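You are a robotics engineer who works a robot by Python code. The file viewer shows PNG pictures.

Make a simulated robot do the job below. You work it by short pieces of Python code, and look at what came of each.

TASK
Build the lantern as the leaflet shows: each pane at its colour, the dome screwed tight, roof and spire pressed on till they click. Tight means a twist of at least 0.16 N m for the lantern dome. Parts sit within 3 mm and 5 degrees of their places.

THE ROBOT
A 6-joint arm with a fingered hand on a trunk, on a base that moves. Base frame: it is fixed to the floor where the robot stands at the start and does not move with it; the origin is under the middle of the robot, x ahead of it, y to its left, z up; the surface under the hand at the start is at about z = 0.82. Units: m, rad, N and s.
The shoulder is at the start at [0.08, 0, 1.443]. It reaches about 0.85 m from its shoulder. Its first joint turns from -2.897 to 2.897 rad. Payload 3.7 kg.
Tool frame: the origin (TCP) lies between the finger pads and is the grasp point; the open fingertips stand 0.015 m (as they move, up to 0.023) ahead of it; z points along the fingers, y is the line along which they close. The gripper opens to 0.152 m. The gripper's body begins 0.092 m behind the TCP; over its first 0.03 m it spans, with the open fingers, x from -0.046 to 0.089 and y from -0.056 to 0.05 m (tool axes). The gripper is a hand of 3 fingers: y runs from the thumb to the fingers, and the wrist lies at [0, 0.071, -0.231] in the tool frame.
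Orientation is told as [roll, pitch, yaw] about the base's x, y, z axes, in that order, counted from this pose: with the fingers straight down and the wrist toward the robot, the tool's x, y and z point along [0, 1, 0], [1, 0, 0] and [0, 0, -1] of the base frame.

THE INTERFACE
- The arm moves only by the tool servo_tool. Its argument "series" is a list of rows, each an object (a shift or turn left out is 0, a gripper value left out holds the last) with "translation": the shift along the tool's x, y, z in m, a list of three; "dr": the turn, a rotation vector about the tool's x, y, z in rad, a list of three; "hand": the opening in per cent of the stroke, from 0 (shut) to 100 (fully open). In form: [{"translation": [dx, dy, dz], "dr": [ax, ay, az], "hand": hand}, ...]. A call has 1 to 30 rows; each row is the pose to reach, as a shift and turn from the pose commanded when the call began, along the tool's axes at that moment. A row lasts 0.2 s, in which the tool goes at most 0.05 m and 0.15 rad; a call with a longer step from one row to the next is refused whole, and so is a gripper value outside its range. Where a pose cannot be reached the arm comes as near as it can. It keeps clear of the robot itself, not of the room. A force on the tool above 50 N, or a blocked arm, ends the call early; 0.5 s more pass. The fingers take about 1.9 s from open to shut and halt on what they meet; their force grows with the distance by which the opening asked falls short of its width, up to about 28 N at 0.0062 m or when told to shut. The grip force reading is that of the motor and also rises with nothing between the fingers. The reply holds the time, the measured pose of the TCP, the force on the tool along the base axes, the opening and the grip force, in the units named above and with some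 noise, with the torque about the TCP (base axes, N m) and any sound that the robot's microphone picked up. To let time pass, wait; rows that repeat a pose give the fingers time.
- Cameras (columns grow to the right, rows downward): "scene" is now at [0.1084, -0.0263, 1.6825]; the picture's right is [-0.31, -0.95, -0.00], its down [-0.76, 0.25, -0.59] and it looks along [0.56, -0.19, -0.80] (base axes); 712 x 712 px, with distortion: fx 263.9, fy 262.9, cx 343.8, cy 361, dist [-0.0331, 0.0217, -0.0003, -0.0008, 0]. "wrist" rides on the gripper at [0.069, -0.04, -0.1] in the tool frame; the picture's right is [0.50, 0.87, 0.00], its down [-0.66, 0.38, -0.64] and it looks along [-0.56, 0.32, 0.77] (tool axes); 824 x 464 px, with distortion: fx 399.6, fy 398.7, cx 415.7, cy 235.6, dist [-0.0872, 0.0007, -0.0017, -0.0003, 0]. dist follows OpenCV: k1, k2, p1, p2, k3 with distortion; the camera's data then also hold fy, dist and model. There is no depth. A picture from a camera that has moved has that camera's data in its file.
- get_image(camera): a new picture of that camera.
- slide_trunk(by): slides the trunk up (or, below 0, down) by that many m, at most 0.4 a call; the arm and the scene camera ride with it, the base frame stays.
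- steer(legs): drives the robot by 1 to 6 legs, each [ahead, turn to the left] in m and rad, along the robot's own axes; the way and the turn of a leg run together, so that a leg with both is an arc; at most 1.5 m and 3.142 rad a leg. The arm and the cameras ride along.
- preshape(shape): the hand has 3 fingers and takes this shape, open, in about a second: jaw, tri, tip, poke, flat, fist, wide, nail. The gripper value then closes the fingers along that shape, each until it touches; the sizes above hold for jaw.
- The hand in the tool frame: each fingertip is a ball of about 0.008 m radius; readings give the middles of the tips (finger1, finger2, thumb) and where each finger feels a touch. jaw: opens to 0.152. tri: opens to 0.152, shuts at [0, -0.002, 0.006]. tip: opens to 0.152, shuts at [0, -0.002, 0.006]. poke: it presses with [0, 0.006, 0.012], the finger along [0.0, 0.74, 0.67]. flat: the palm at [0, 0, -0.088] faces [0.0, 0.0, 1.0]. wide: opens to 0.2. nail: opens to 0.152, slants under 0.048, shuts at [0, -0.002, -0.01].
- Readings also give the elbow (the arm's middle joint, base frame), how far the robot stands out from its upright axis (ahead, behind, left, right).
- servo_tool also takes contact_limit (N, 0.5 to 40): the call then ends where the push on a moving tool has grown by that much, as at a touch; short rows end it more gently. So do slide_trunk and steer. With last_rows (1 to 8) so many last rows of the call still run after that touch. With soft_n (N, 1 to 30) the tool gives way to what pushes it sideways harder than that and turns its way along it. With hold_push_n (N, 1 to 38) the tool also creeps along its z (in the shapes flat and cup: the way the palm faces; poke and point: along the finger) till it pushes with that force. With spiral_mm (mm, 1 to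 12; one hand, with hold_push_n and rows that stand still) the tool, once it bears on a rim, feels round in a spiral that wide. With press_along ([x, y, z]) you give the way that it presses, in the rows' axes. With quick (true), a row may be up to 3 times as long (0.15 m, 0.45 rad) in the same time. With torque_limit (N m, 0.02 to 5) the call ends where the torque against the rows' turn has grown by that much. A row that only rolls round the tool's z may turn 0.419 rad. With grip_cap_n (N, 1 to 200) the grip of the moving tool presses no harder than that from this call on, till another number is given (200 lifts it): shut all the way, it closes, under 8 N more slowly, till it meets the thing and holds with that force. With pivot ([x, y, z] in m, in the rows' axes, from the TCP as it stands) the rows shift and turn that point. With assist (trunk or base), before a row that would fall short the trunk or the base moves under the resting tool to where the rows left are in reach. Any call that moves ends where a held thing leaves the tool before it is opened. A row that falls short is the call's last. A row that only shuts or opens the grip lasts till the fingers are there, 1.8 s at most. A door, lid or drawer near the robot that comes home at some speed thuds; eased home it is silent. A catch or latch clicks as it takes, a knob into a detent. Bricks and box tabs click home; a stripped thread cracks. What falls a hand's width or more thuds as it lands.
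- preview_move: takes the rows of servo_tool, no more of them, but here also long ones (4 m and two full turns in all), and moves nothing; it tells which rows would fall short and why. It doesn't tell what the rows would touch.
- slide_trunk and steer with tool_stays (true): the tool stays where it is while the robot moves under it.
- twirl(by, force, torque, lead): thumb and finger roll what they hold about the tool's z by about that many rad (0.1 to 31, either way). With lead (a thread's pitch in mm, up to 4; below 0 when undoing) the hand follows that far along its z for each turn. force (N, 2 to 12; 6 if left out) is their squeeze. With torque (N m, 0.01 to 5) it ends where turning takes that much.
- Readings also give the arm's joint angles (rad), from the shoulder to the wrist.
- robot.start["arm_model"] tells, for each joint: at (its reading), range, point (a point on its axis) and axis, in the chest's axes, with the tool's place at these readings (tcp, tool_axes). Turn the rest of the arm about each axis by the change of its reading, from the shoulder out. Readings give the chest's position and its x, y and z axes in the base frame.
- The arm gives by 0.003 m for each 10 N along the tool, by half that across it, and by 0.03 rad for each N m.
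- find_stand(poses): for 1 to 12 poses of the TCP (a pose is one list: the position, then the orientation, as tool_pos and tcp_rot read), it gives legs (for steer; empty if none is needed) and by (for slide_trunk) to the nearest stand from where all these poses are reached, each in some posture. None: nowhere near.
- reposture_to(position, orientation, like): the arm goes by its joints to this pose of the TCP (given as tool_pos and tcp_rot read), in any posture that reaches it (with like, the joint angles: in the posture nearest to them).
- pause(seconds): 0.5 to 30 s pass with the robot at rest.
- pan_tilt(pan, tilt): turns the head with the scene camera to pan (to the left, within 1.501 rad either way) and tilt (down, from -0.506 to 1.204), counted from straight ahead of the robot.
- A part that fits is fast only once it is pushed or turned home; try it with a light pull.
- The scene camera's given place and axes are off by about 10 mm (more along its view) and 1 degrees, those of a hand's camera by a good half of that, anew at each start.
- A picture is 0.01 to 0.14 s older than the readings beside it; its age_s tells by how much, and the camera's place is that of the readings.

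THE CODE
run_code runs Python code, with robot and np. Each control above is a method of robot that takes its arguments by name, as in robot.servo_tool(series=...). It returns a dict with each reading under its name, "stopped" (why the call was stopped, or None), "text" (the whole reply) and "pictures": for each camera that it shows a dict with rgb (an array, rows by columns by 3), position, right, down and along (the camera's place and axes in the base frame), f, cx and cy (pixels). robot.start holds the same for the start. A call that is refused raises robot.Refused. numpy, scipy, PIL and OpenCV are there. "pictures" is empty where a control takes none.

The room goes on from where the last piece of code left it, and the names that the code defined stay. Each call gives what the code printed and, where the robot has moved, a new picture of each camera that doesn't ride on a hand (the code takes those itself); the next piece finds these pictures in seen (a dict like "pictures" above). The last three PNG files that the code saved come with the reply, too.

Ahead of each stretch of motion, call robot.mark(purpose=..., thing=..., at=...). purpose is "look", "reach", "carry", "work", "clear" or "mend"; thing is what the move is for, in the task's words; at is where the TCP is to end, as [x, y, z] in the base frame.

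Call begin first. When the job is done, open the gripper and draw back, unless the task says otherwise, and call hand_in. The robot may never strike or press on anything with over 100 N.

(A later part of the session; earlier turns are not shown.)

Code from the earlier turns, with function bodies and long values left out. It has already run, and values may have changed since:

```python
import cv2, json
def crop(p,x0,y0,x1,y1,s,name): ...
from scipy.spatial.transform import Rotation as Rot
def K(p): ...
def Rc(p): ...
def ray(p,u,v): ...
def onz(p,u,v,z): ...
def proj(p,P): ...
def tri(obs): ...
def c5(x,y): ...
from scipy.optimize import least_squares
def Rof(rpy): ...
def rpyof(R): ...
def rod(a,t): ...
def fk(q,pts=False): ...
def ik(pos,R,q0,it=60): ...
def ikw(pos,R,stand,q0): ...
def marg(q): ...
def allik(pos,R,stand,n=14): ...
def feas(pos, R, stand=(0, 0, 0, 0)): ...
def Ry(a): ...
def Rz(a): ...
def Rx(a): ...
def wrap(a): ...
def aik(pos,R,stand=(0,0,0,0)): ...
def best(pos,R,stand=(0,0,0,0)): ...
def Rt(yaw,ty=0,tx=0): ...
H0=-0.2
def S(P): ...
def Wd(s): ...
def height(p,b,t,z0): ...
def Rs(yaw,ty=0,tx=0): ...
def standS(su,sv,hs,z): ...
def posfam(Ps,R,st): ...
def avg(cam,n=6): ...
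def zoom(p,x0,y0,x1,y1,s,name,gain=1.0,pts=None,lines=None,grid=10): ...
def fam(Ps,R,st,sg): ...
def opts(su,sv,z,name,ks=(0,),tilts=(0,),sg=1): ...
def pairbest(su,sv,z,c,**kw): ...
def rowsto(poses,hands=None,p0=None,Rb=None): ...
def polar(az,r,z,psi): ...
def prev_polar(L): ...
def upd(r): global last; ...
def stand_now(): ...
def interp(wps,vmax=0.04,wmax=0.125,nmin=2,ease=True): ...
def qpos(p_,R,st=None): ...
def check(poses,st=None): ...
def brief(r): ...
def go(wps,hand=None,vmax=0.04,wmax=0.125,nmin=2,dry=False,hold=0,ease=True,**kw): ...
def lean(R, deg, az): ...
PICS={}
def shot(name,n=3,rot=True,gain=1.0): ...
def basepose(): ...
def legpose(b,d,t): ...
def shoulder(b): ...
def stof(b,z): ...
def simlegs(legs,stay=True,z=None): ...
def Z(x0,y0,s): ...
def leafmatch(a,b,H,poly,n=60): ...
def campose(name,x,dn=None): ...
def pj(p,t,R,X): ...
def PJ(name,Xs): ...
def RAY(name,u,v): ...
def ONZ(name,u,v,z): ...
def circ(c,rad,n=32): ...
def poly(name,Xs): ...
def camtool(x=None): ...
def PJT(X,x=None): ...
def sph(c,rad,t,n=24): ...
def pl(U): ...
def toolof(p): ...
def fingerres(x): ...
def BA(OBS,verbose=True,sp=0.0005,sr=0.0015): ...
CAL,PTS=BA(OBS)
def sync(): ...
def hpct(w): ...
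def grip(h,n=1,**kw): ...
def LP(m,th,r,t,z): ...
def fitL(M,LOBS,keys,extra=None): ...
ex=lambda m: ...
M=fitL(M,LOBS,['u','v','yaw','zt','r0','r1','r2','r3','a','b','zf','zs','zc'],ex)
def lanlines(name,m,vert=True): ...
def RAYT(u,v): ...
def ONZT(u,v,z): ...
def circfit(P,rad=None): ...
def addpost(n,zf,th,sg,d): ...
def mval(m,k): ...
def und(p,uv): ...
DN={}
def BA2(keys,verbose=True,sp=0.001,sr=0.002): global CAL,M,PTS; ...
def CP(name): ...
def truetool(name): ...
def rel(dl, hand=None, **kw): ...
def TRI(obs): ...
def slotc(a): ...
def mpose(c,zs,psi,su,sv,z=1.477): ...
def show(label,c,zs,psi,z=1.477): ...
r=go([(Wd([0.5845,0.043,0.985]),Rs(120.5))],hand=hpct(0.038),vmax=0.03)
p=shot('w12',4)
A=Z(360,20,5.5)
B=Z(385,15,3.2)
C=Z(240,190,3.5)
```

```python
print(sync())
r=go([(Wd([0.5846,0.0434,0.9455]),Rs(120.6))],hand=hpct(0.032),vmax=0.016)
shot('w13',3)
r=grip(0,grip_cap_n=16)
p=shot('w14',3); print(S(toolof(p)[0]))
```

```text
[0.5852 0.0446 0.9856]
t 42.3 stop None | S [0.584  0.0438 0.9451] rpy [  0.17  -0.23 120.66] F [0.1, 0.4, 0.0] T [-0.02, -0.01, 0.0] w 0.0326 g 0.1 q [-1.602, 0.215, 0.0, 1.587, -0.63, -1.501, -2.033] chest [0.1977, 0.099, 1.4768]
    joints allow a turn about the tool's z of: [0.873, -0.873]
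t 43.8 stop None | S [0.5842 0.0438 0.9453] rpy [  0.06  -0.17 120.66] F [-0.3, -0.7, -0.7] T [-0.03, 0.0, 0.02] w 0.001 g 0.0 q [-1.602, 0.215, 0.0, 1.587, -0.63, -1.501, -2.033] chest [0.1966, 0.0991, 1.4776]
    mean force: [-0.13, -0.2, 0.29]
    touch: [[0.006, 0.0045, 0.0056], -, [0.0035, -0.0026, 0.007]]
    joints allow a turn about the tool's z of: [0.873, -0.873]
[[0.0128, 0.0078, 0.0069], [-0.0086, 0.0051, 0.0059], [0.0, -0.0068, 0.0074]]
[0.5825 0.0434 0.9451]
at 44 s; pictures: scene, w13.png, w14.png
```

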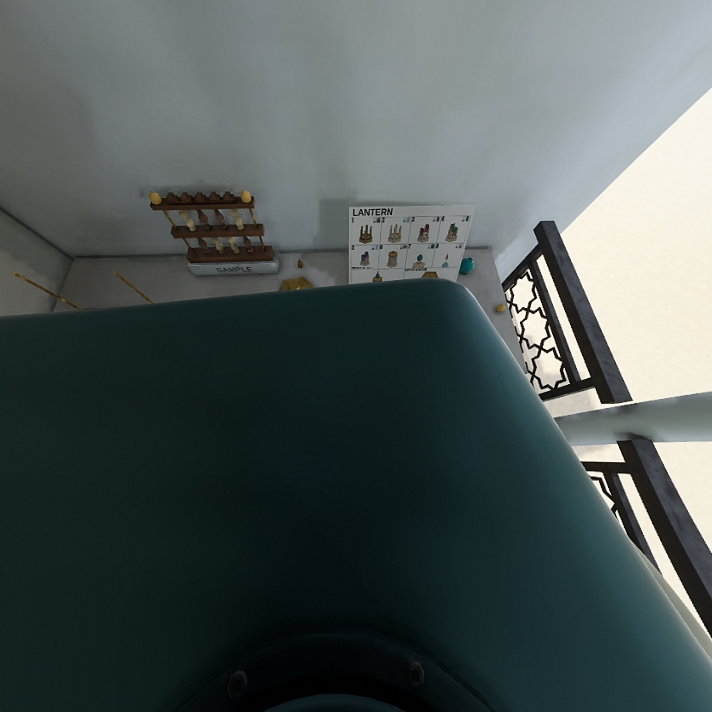

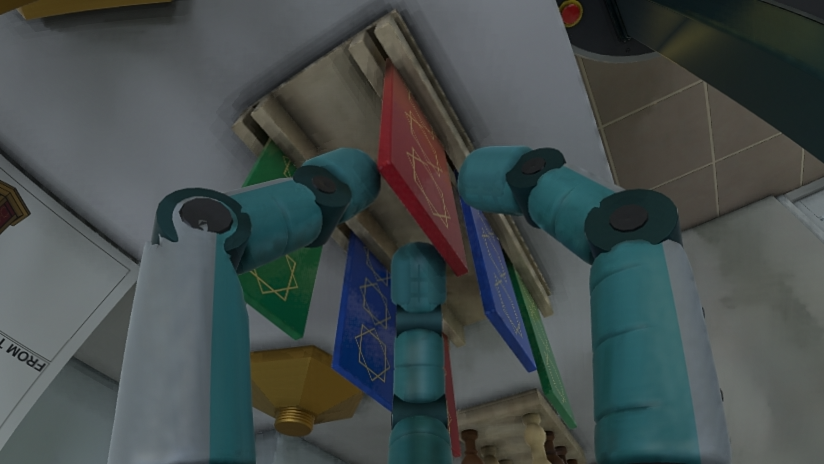

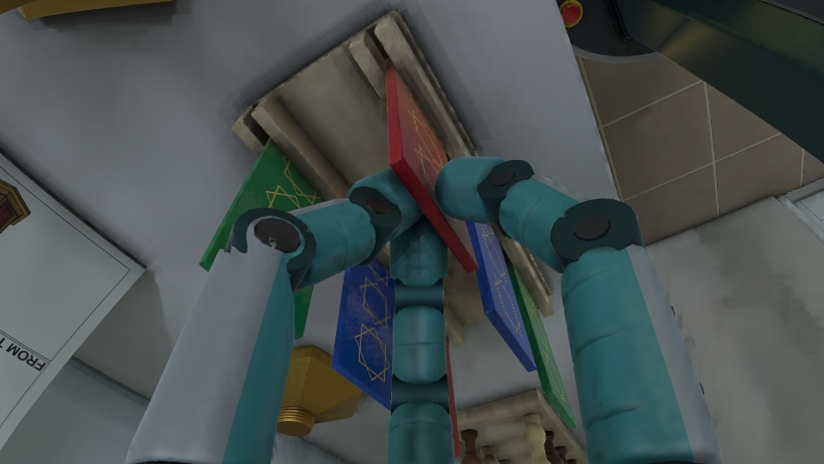

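```python
r=robot.pause(seconds=0.5); upd(r); brief(r); print(r['fingertips'])
p=shot('w15',3)
zoom(PICS['w13'],330,40,540,320,3.5,'a.png',1.6,grid=20)
zoom(p,330,40,540,320,3.5,'b.png',1.6,grid=20)
```

```text
t 44.3 stop None | S [0.584  0.044  0.9447] rpy [  0.17  -0.17 120.78] F [0.9, -0.1, -0.6] T [0.01, -0.02, 0.01] w 0.0013 g 11.2 q [-1.602, 0.215, 0.0, 1.585, -0.63, -1.499, -2.033] chest [0.1967, 0.0992, 1.4775]
    mean force: [0.22, -0.9, 0.09]
    touch: [[0.0072, 0.0048, 0.0044], -, -]
[[0.0115, 0.0071, 0.0063], [-0.0063, 0.0036, 0.0047], [-0.0002, -0.0058, 0.0053]]
at 44 s; pictures: scene, w15.png, a.png, b.png
```

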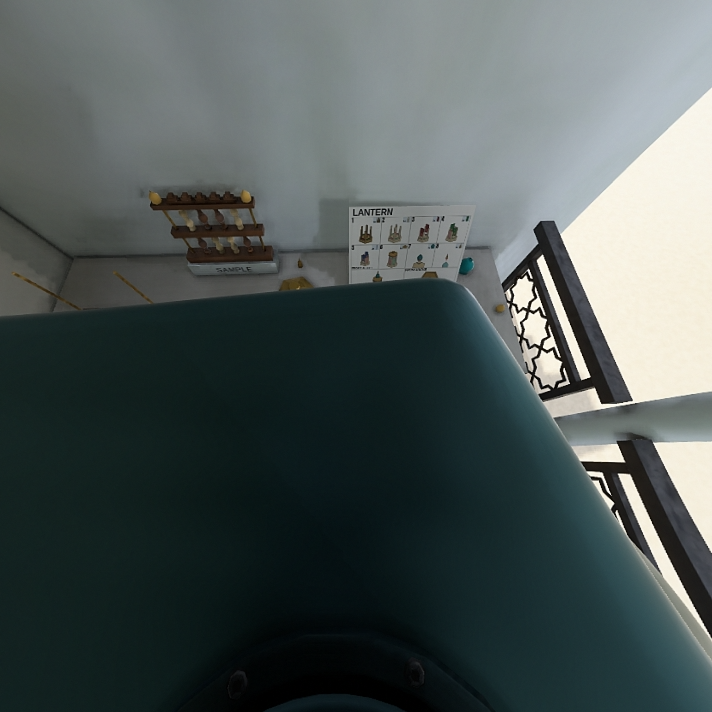

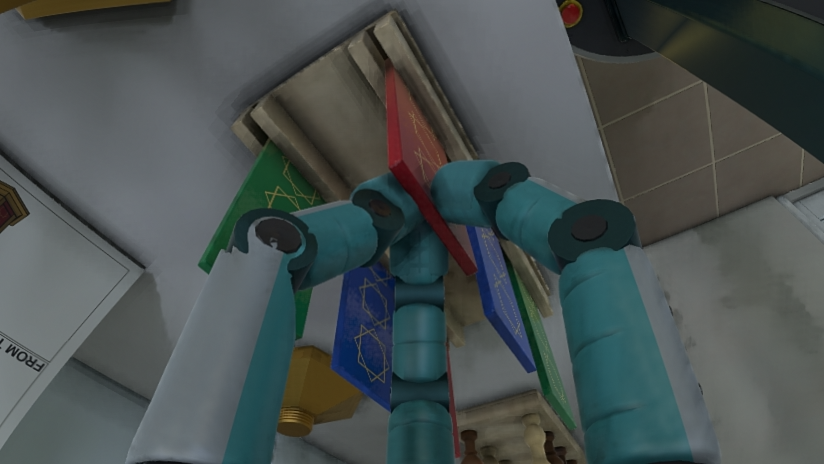

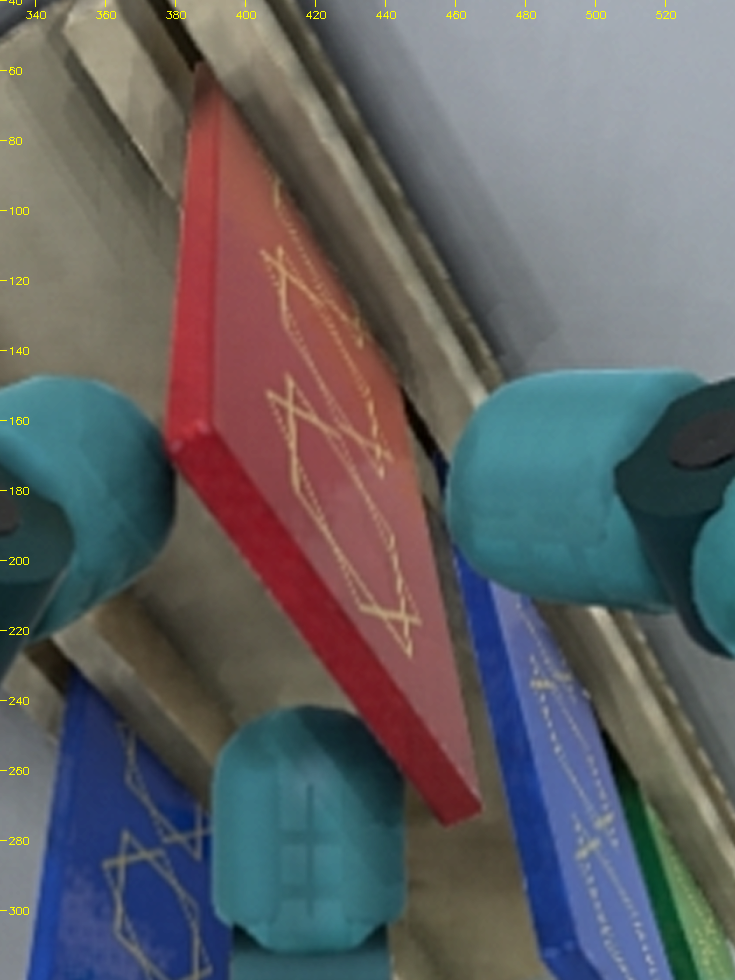

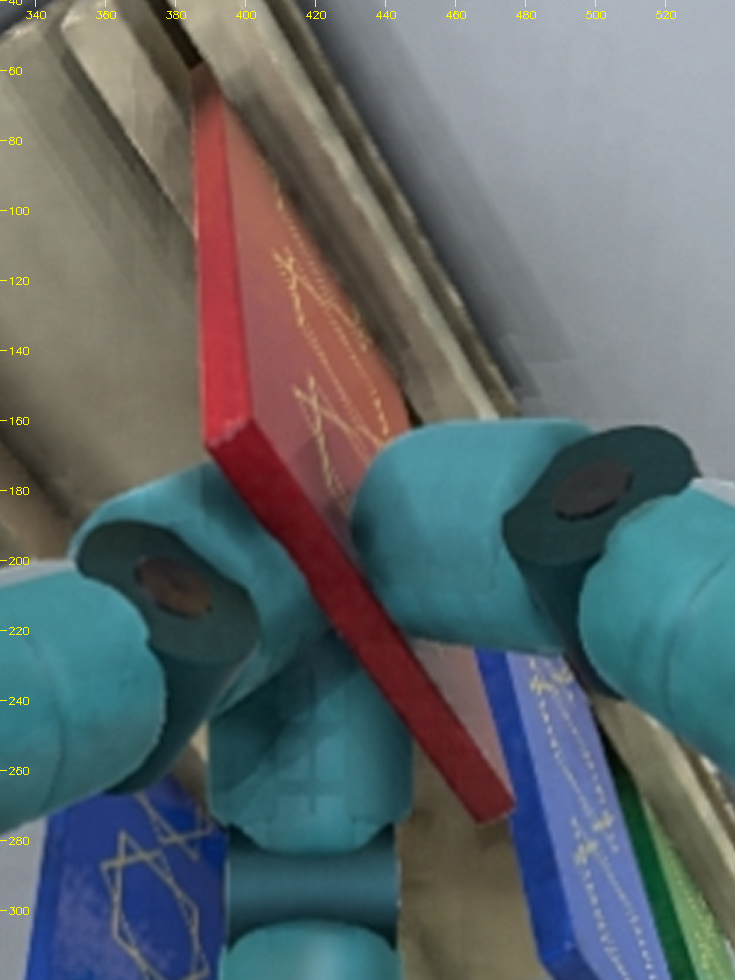

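```python
robot.mark(purpose='carry',thing='red pane',at=Wd([0.727,-0.154,0.975]).tolist())
r=rel([(0,0,0.006),(0,0,0.018),(0,0,0.036),(0,0,0.055)],hand=0)
print(r['fingertips'])
p=shot('w16',4)
zoom(p,330,30,540,300,4,'a.png',1.6,grid=20)
```

```text
t 45.5 stop None | S [0.5826 0.044  1.0024] rpy [  0.06  -0.17 120.78] F [0.5, 0.4, -0.9] T [-0.01, 0.02, 0.02] w 0.0007 g 11.3 q [-1.606, 0.246, 0.0, 1.759, -0.634, -1.667, -2.15] chest [0.1967, 0.0993, 1.4775]
    touch: [[0.007, 0.0034, 0.0059], -, -]
    joints allow a turn about the tool's z of: [0.524, -0.873]
[[0.0115, 0.0071, 0.0063], [-0.0063, 0.0036, 0.0047], [-0.0002, -0.0058, 0.0053]]
at 46 s; pictures: scene, w16.png, a.png
```

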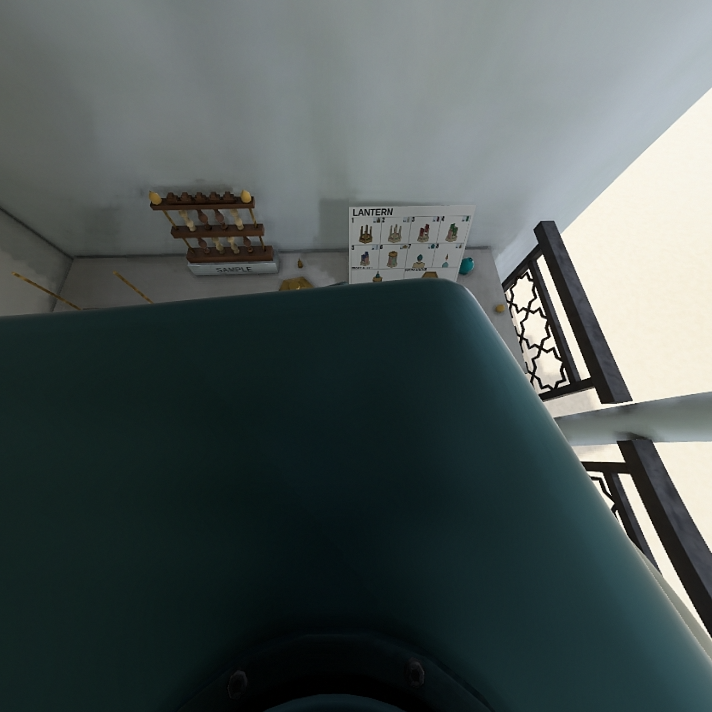

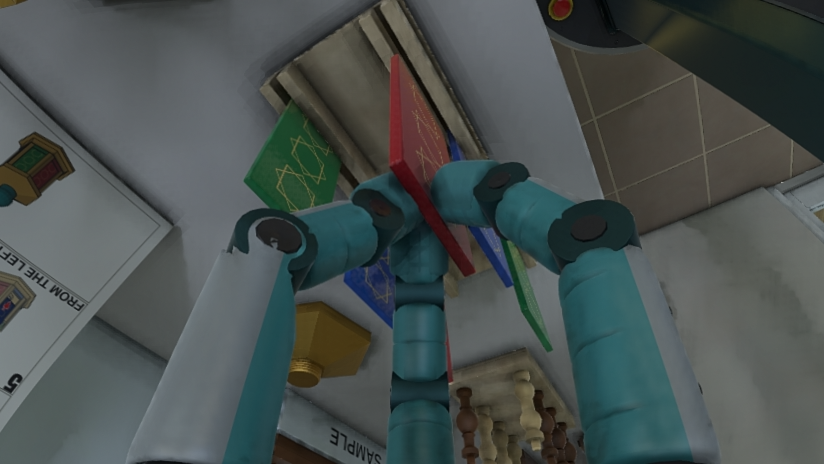

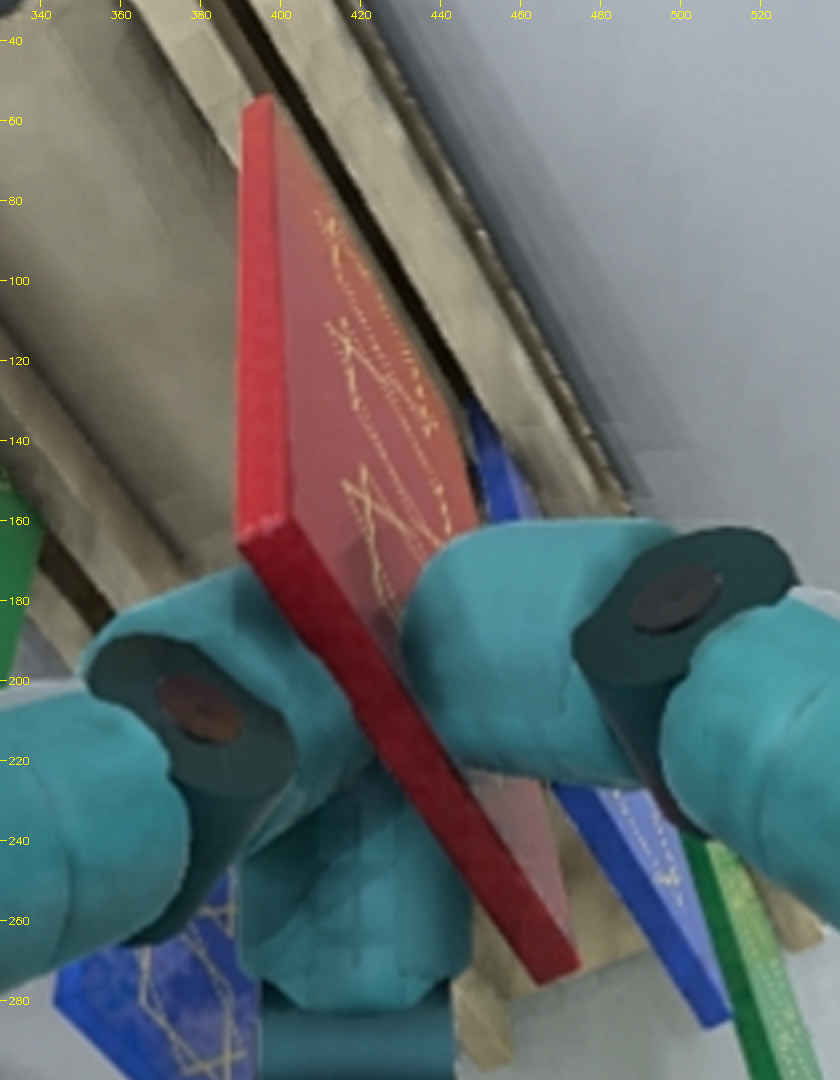

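```python
from scipy.ndimage import map_coordinates, gaussian_filter
PW,PTH=0.054,0.005
def fingermask(img):
    f=img.astype(float);r_,g_,b_=f[...,0],f[...,1],f[...,2]
    m=((g_>1.22*r_)&(b_>1.22*r_)&(np.abs(g_-b_)<0.16*np.maximum(g_,b_))).astype(np.uint8)
    return cv2.dilate(cv2.morphologyEx(m,cv2.MORPH_OPEN,np.ones((4,4))),np.ones((7,7)))>0
def edgepts(img,U0,U1,rad,mask=None,minmag=3,f=None):
    # U0: points on the edge, U1: points a little further along it
    f=gaussian_filter(img.astype(float),(0.5,0.5,0)) if f is None else f
    T=U1-U0;T/=np.linalg.norm(T,axis=1)[:,None];N=np.c_[-T[:,1],T[:,0]];ss=np.arange(-rad-0.5,rad+0.51,0.25)
    G=U0[:,None,:]+ss[None,:,None]*N[:,None,:]
    prof=np.zeros(G.shape[:2]+(3,))
    for k in (-0.7,0,0.7):
        Gk=G+k*T[:,None,:]
        for c in range(3): prof[...,c]+=map_coordinates(f[...,c],[Gk[...,1],Gk[...,0]],order=1,mode='nearest')/3
    lum=prof@np.array([0.299,0.587,0.114]);d=prof[:,4:]-prof[:,:-4];dl=lum[:,4:]-lum[:,:-4]
    g=np.sqrt(dl**2+0.15*(d**2).sum(-1));s2=ss[2:-2]
    i=np.argmax(g*np.exp(-0.5*(s2/(1.5*rad))**2),1);ok=(i>0)&(i<len(s2)-1);i=np.clip(i,1,len(s2)-2);j=np.arange(len(i))
    a,b,c=g[j,i-1],g[j,i],g[j,i+1];off=np.clip(0.5*(a-c)/np.minimum(a-2*b+c,-1e-6),-1,1)
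    E=U0+(s2[i]+0.25*off)[:,None]*N;ok&=b>minmag
    H_,W_=img.shape[:2];ok&=(U0[:,0]>3)&(U0[:,0]<W_-4)&(U0[:,1]>3)&(U0[:,1]<H_-4)
    if mask is not None: ok&=~mask[np.clip(U0[:,1].round().astype(int),0,H_-1),np.clip(U0[:,0].round().astype(int),0,W_-1)]
    return E,N,ok
# pane frame: origin at middle of the bottom edge, x normal, y along width, z up
def panept(x,P): return np.atleast_2d(P)@(Rot.from_rotvec(x[3:6]).as_matrix()).T+x[:3]
def paneedges(x,H):
    t,_=camtool();R=Rot.from_rotvec(x[3:6]).as_matrix();c=R.T@(t-x[:3]);h=np.array([PTH/2,PW/2,H/2]);c=c-[0,0,H/2];E=[]
    for ax in range(3):
        a,b=[k for k in range(3) if k!=ax]
        for sa in (1,-1):
            for sb in (1,-1):
                va,vb=sa*c[a]>h[a],sb*c[b]>h[b]
                if va or vb:
                    p0=np.zeros(3);p0[a]=sa*h[a];p0[b]=sb*h[b];p1=p0.copy();p0[ax]=-h[ax];p1[ax]=h[ax];E.append((p0+[0,0,H/2],p1+[0,0,H/2],va and vb))
    return E
def panecorners(name,clicks,x0,H,freeH=False,ztop=None):
    def res(y):
        h=y[6] if freeH else H
        o=[PJT(panept(y,[sx*PTH/2,sy*PW/2,sz*h]))[0]-uv for (sx,sy,sz),uv in clicks]
        if ztop is not None:o.append([(panept(y,[0,0,h])[0,2]-ztop)/0.001])
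        return np.concatenate(o)
    s=least_squares(res,np.r_[x0,H][:7 if freeH else 6],x_scale=0.003);print(s.fun.round(1));return s.x
def panefit(name,x,H,rads=(2.5,1.5,1.2),freeH=False,ztop=None,prior=None):
    img=PICS[name]['rgb'];mask=fingermask(img);y=np.r_[x[:6],H]
    for rad in rads:
        P=[];Q=[]
        for p0,p1,inner in paneedges(y,y[6]):
            n=max(4,int(np.linalg.norm(np.diff(PJT(panept(y,[p0,p1])),axis=0))/2))
            for f in np.linspace(0.15 if n<8 else 0.04,0.85 if n<8 else 0.96,n): P.append(p0+f*(p1-p0));Q.append(p0+(f+0.01)*(p1-p0))
        P=np.array(P);E,N,ok=edgepts(img,PJT(panept(y,P)),PJT(panept(y,np.array(Q))),rad,mask);P=P[ok]/[1,1,y[6]];E=E[ok];N=N[ok]
        def res(z):
            h=z[6] if freeH else H
            o=((PJT(panept(z,P*[1,1,h]))-E)*N).sum(1)/0.3
            if ztop is not None:o=np.r_[o,3*(panept(z,[0,0,h])[0,2]-ztop)/0.001]
            return o
        s=least_squares(res,y[:7 if freeH else 6],loss='cauchy',x_scale=0.003);y=np.r_[s.x,H][:7]
    print('pane fit n',len(E),'median',np.median(np.abs(s.fun))*0.3,'H',y[6],'top z',panept(y,[0,0,y[6]])[0,2]);return y
def panelines(y): return [tuple(PJT(panept(y,[a,b]))) for a,b,_ in paneedges(y,y[6])]
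def pane0(nvec,off=0.005,H=0.118,ztop=-0.004):
    n_=np.array([nvec[0],nvec[1],0.]);z=np.array([0,0,-1.]);R=np.array([n_,np.cross(z,n_),z]).T
    return np.r_[n_*off+[0,0,ztop+H],Rot.from_matrix(R).as_rotvec()]
def panerep(y,R=None):
    Rp=Rot.from_rotvec(y[3:6]).as_matrix();print('bottom in tool',y[:3],'top',panept(y,[0,0,y[6]])[0],'normal az in tool %.2f'%np.degrees(np.arctan2(Rp[1,0],Rp[0,0])),'lean normal %.2f'%np.degrees(Rp[2,0]),'lean in plane %.2f'%np.degrees(Rp[2,1]))
A=Z(330,30,4)
x0=pane0((0.866,0.5)); print(PJT(panept(x0,[[PTH/2,PW/2,0.118],[PTH/2,-PW/2,0.118]])))
cl=[((1,1,1),A(291,512)),((-1,1,1),A(236,545)),((1,-1,1),A(583,966)),((-1,-1,1),A(540,986)),((1,1,0),A(271,93)),((-1,1,0),A(243,107)),((1,-1,0),A(465,400))]
y=panecorners('w16',cl,x0,0.118,True,-0.004);panerep(y);print(y[6])
y1=panefit('w16',y,y[6],freeH=True);panerep(y1)
y2=panefit('w16',y,y[6],freeH=True,ztop=-0.004);panerep(y2)
zoom(PICS['w16'],330,30,540,300,4,'a.png',1.6,grid=20,lines=panelines(y1))
```

```text
[[394.9749 159.7154]
 [473.3951 273.2947]]
[-0.3  0.3 -1.  -0.1  1.6  0.   0.1  0.2  1.2 -1.4  0.3 -0.1 -1.9  1.4
  1.5]
bottom in tool [-0.      0.0017  0.1209] top [ 0.0048  0.0044 -0.0025] normal az in tool 30.51 lean normal 2.56 lean in plane 0.05
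0.12354284523630092
pane fit n 264 median 0.189080020286369 H 0.1386234471099203 top z -0.0008559998304354111
bottom in tool [-0.0032  0.0021  0.1376] top [ 0.0036  0.0052 -0.0009] normal az in tool 30.91 lean normal 3.05 lean in plane 0.36
pane fit n 264 median 0.1890776966170106 H 0.13854879868887876 top z -0.000867876038405907
bottom in tool [-0.0032  0.0021  0.1375] top [ 0.0036  0.0052 -0.0009] normal az in tool 30.91 lean normal 3.05 lean in plane 0.35
at 46 s; pictures: a.png
```

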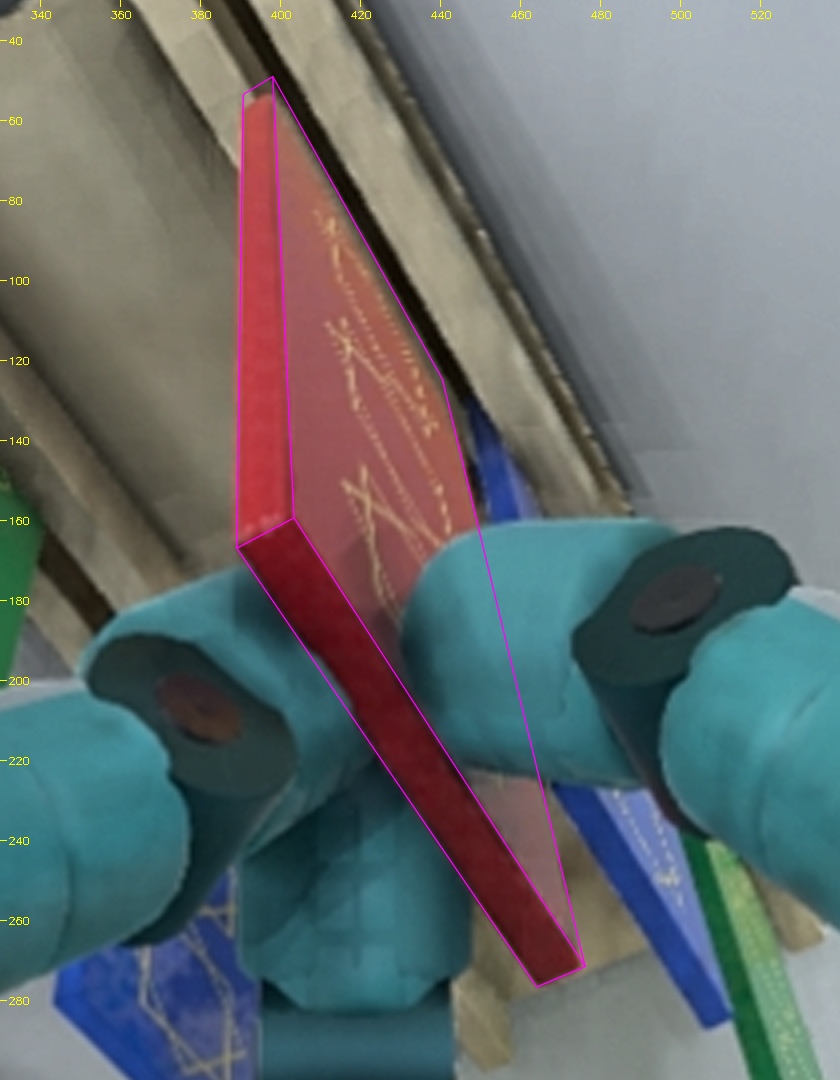

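```python
PH=0.119;PW=0.0535
y=np.r_[panecorners('w16',cl[:6],x0,PH,False,-0.004),PH];panerep(y)
YP=y.copy()
def toolfor(y,th,zb,naz,dr=0,dt=0):
    # tool pose that puts the pane's bottom middle over slot th at height zb, pane normal at shelf azimuth naz(+frame yaw)
    Rw=Rz(H0)@Rz(np.radians(naz+M['yaw']));R=Rw@Rot.from_rotvec(y[3:6]).as_matrix().T
    return Wd(LP(M,th,(M['r1']+M['r2'])/2+dr,dt,zb))-R@y[:3],R
T=toolfor(YP,0,M['zt']+0.012,180);print(S(T[0]),np.degrees(rpyof(Rz(-H0)@T[1])))
print(sync())
wps=[(Wd([0.6,0.025,1.06]),Rs(121)),(Wd([0.645,-0.03,1.104]),T[1]),(Wd([0.71,-0.135,1.106]),T[1]),T]
print(check(interp(wps)))
r=go(wps,vmax=0.035)
p=shot('w17',5); print(S(toolof(p)[0]))
zoom(p,340,10,500,170,6.5,'a.png',1.7,grid=10,lines=panelines(YP)+lanlines('w17',M,False))
zoom(p,340,10,500,170,6.5,'b.png',1.7,grid=10)
```

```text
[ 0.5  0.2 -0.6 -0.3  0.9  0.1 -0.7  0.2  0.5 -0.7 -0.6  0.6  0.5]
bottom in tool [0.0008 0.0006 0.1154] top [ 0.0054  0.004  -0.0035] normal az in tool 31.04 lean normal 2.72 lean in plane -0.22
[ 0.7284 -0.1544  1.0976] [  2.2132  -1.5929 121.8291]
[0.5822 0.0451 1.0008]
0.30(5) 0.24(5) 0.20(5) 0.21(5) 0.27(5) 0.35(5) 0.43(5) 0.53(6) 0.55(6)
t 48.0 stop None | S [ 0.7311 -0.157   1.0986] rpy [  2.46  -1.78 121.93] F [0.5, 0.0, -0.8] T [-0.01, 0.01, -0.01] w 0.0015 g 11.1 q [-1.19, 0.878, 0.0, 0.997, -0.461, -1.384, -2.459] chest [0.1969, 0.0991, 1.4776]
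    touch: [[0.0064, 0.0035, 0.0062], -, -]
    joints allow a turn about the tool's z of: [0.698, -0.524]
[ 0.7288 -0.1549  1.0989]
at 48 s; pictures: scene, w17.png, a.png, b.png
```

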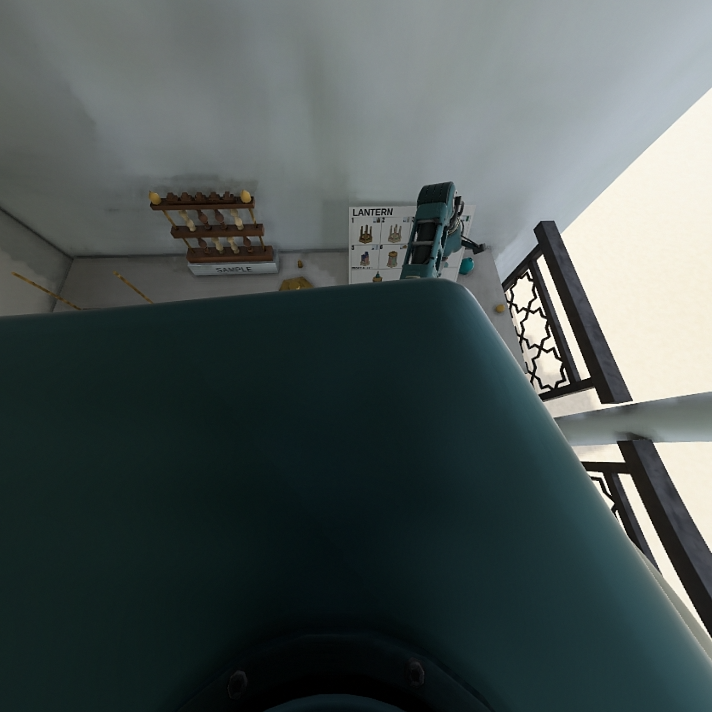

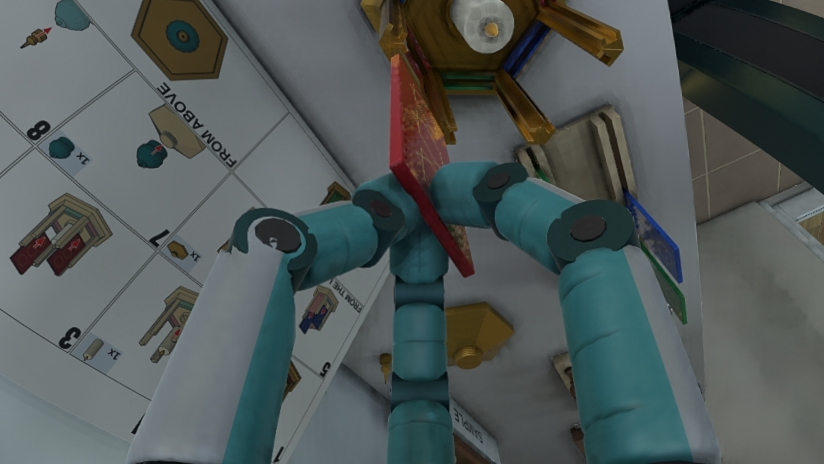

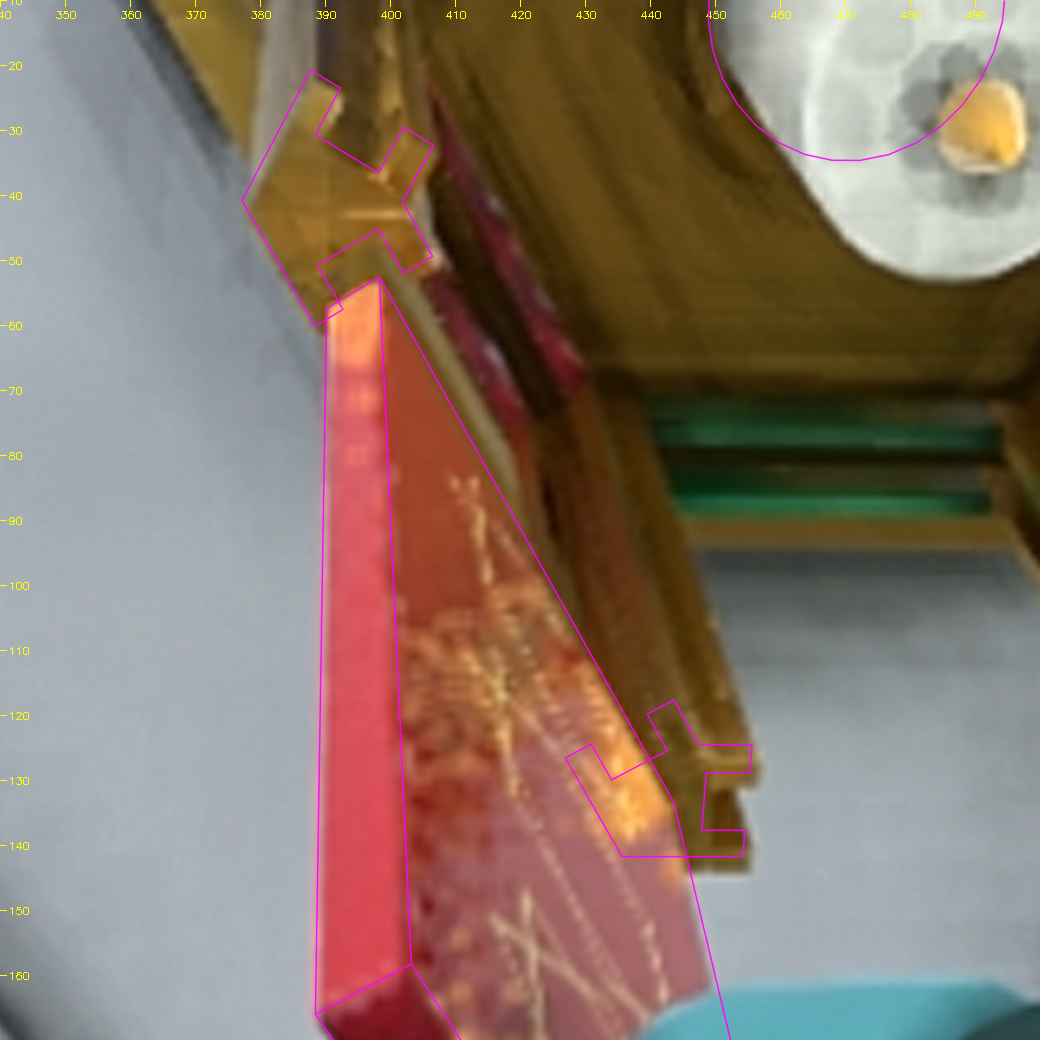

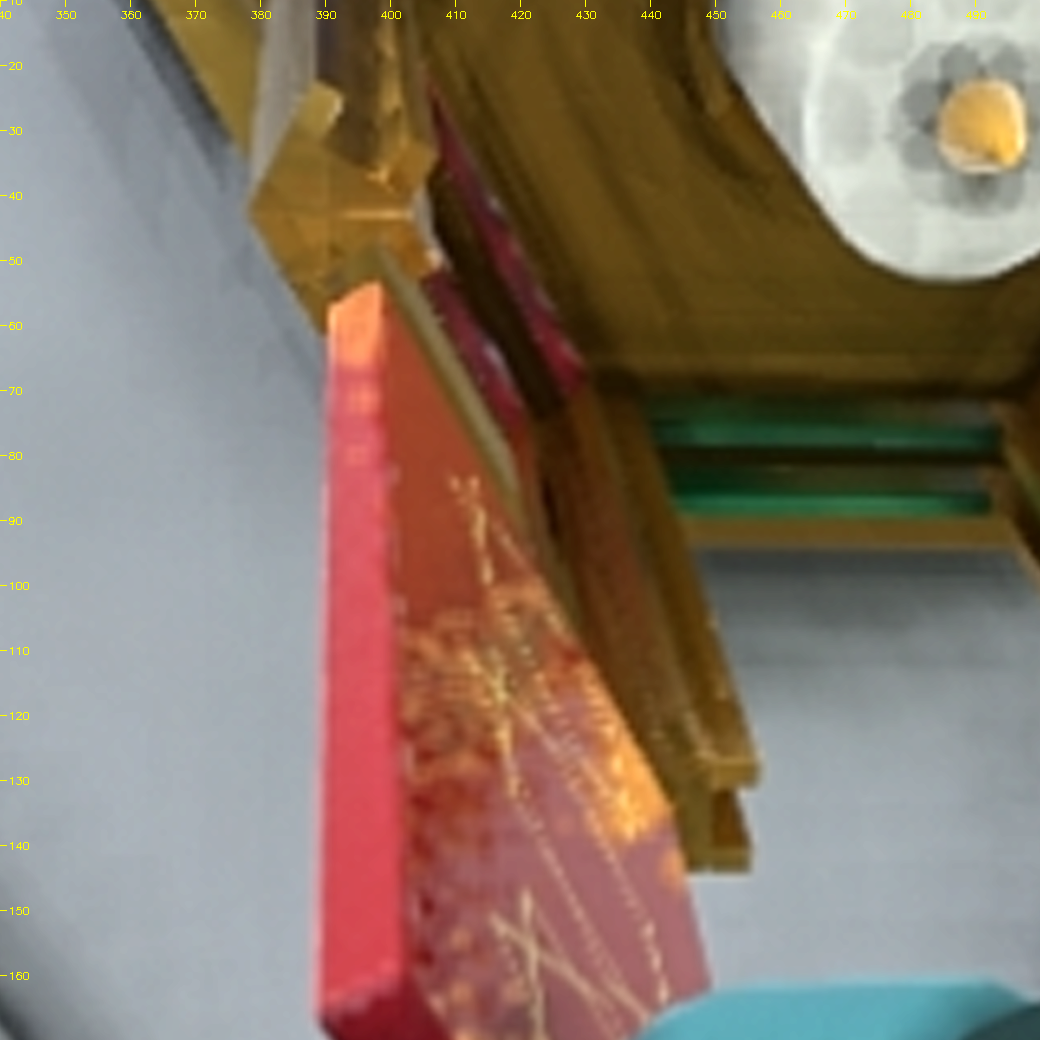

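```python
def topsegs(m):
    Sg=[]
    for th in range(0,360,60):
        for sg in (1,-1):
            P=[LP(m,th,m['r3'],sg*m['r3']*0.57735,m['zt'])]+[LP(m,th,m[r],sg*m[t],m['zt']) for r,t in (('r3','a'),('r2','a'),('r2','b'),('r1','b'),('r1','a'),('r0','a'))]+[LP(m,th,m['r0'],sg*m['r0']*0.57735,m['zt'])]
            Sg+=[(P[i],P[i+1]) for i in range(len(P)-1)]
    return Sg
def panemask(y,shape):
    c=PJT(panept(y,[[a*PTH/2,b*PW/2,k*y[6]] for a in (1,-1) for b in (1,-1) for k in (0,1)]));m=np.zeros(shape[:2],np.uint8)
    cv2.fillConvexPoly(m,cv2.convexHull(c.round().astype(np.int32)),1);return cv2.dilate(m,np.ones((7,7)))>0
def lanreg(name,y=None,rads=(3,2,1.2,1.0),clicks=None):
    img=PICS[name]['rgb'];mask=fingermask(img)
    if y is not None: mask|=panemask(y,img.shape)
    P=[];Q=[]
    for a,b in topsegs(M):
        n=max(2,int(np.linalg.norm(b-a)/0.0008))
        for f in np.linspace(0.25,0.75,n) if n<6 else np.linspace(0.12,0.88,n): P.append(Wd(a+f*(b-a)));Q.append(Wd(a+(f+0.05)*(b-a)))
    P=np.array(P);Q=np.array(Q);dn=DN.get(name,np.zeros(6)).copy();p=PICS[name];f=gaussian_filter(img.astype(float),(0.5,0.5,0))
    pr=lambda d:np.r_[d[:3]/0.0015,d[3:]/0.002]
    if clicks:
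        s=least_squares(lambda d:np.r_[np.concatenate([(pj(p,*campose(name,CAL,d),Wd(LP(M,th,M[k[:2]],sg*mval(M,k[2:]),M['zt'])))[0]-uv)/0.5 for th,sg,k,uv in clicks]),pr(d)],dn,x_scale=0.001);dn=s.x;print('click res',(s.fun[:-6]*0.5).round(1),dn)
    for rad in rads:
        cp=campose(name,CAL,dn);E,N,ok=edgepts(img,pj(p,*cp,P),pj(p,*cp,Q),rad,mask,4,f)
        s=least_squares(lambda d:np.r_[((pj(p,*campose(name,CAL,d),P[ok])-E[ok])*N[ok]).sum(1)/0.5,2*pr(d)],dn,loss='soft_l1',x_scale=0.001);dn=s.x
    if rads: print('lan reg n',ok.sum(),'median',np.median(np.abs(s.fun[:-6]))*0.5,'dn',dn)
    DN[name]=dn
def slotrep(name,y,th):
    t,R=truetool(name);Rs_=Rz(-H0)@R;a=np.radians(th+M['yaw']);Fr=Rz(a);c=LP(M,th,(M['r1']+M['r2'])/2,0,M['zt'])
    loc=lambda P:(np.array([S(t)+Rs_@x for x in panept(y,P)])-c)@Fr
    b=loc([[0,PW/2,0],[0,-PW/2,0],[0,0,0],[0,0,y[6]]])*1000
    up=(b[3]-b[2])/np.linalg.norm(b[3]-b[2]);e=b[0]-b[1];e*=np.sign(e[1])
    yaw=np.degrees(np.arctan2(-e[0],e[1]))
    print('bottom (radial,tang,z) mm',b[2].round(2),'ends',b[0].round(2),b[1].round(2),'lean rad %.2f tang %.2f yaw %.2f'%(np.degrees(up[0]),np.degrees(up[1]),yaw))
    return b[2]/1000,up,yaw
lanreg('w17',YP)
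y=panefit('w17',YP,PH,rads=(1.2,1.0),ztop=-0.004);panerep(y)
slotrep('w17',YP,0);slotrep('w17',y,0)
zoom(p,360,0,640,160,5,'a.png',1.7,grid=10,lines=panelines(y)+lanlines('w17',M,False))
```

```text
lan reg n 255 median 0.1836674229692506 dn [ 0.0002 -0.0004 -0.0033  0.0002  0.0001  0.0006]
pane fit n 226 median 0.19614602627606412 H 0.119 top z -0.002402763366957092
bottom in tool [-0.0002  0.0013  0.1165] top [ 0.004   0.0047 -0.0024] normal az in tool 31.44 lean normal 2.60 lean in plane -0.35
bottom (radial,tang,z) mm [ 0.15 -0.59 10.07] ends [  0.22 -27.34  10.02] [ 0.08 26.16 10.12] lean rad 0.23 tang -0.10 yaw 0.15
bottom (radial,tang,z) mm [0.64 0.47 8.97] ends [  0.53 -26.28   8.99] [ 0.76 27.22  8.95] lean rad 0.35 tang 0.05 yaw -0.25
at 48 s; pictures: a.png
```

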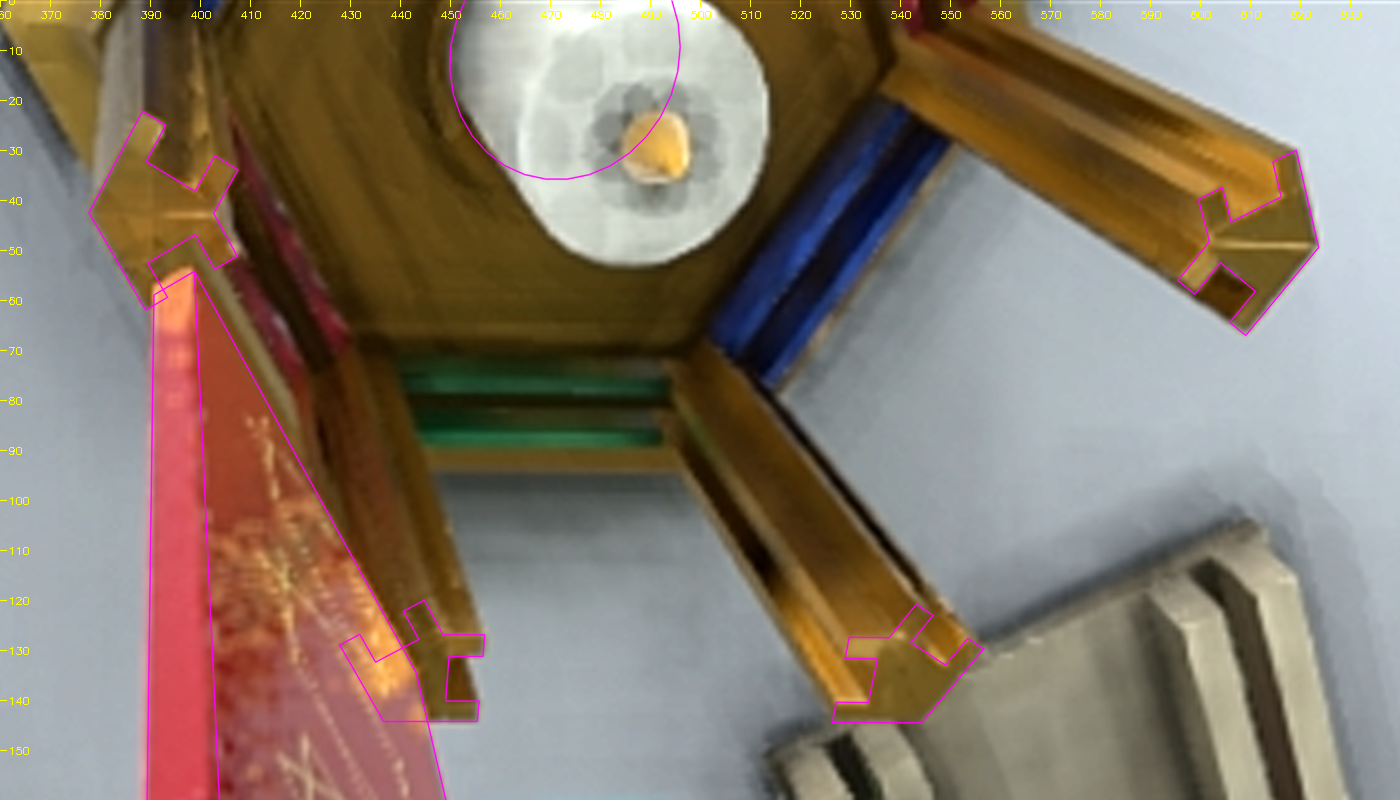

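```python
def slotvec(th,dr,dt):
    a=np.radians(th+M['yaw']);return np.array([dr*np.cos(a)-dt*np.sin(a),dr*np.sin(a)+dt*np.cos(a)])
d=slotvec(0,-0.0003,0.0003)
r=rel([(d[0],d[1],-z) for z in (0.004,0.008,0.011,0.014,0.017,0.02)],hand=0,contact_limit=2.5)
p=shot('w18',4); lanreg('w18',YP); slotrep('w18',YP,0)
zoom(p,340,10,500,290,4,'a.png',1.7,grid=10,lines=panelines(YP))
zoom(p,360,20,480,170,7,'b.png',1.7,grid=10)
```

```text
t 49.5 stop None | S [ 0.7304 -0.1558  1.078 ] rpy [  2.46  -1.66 121.93] F [0.1, 0.6, -0.5] T [0.02, 0.0, 0.03] w 0.0016 g 11.5 q [-1.192, 0.864, 0.0, 0.949, -0.468, -1.328, -2.429] chest [0.1968, 0.0991, 1.4776]
    touch: [[0.0068, 0.0041, 0.006], -, -]
    joints allow a turn about the tool's z of: [0.524, -0.524]
lan reg n 235 median 0.2124428128513432 dn [ 0.0003  0.001  -0.0012  0.0006 -0.0005  0.0001]
bottom (radial,tang,z) mm [ 0.17 -0.35 -9.82] ends [  0.26 -27.11  -9.78] [ 0.07 26.4  -9.85] lean rad 0.28 tang 0.06 yaw 0.21
at 50 s; pictures: scene, w18.png, a.png, b.png
```

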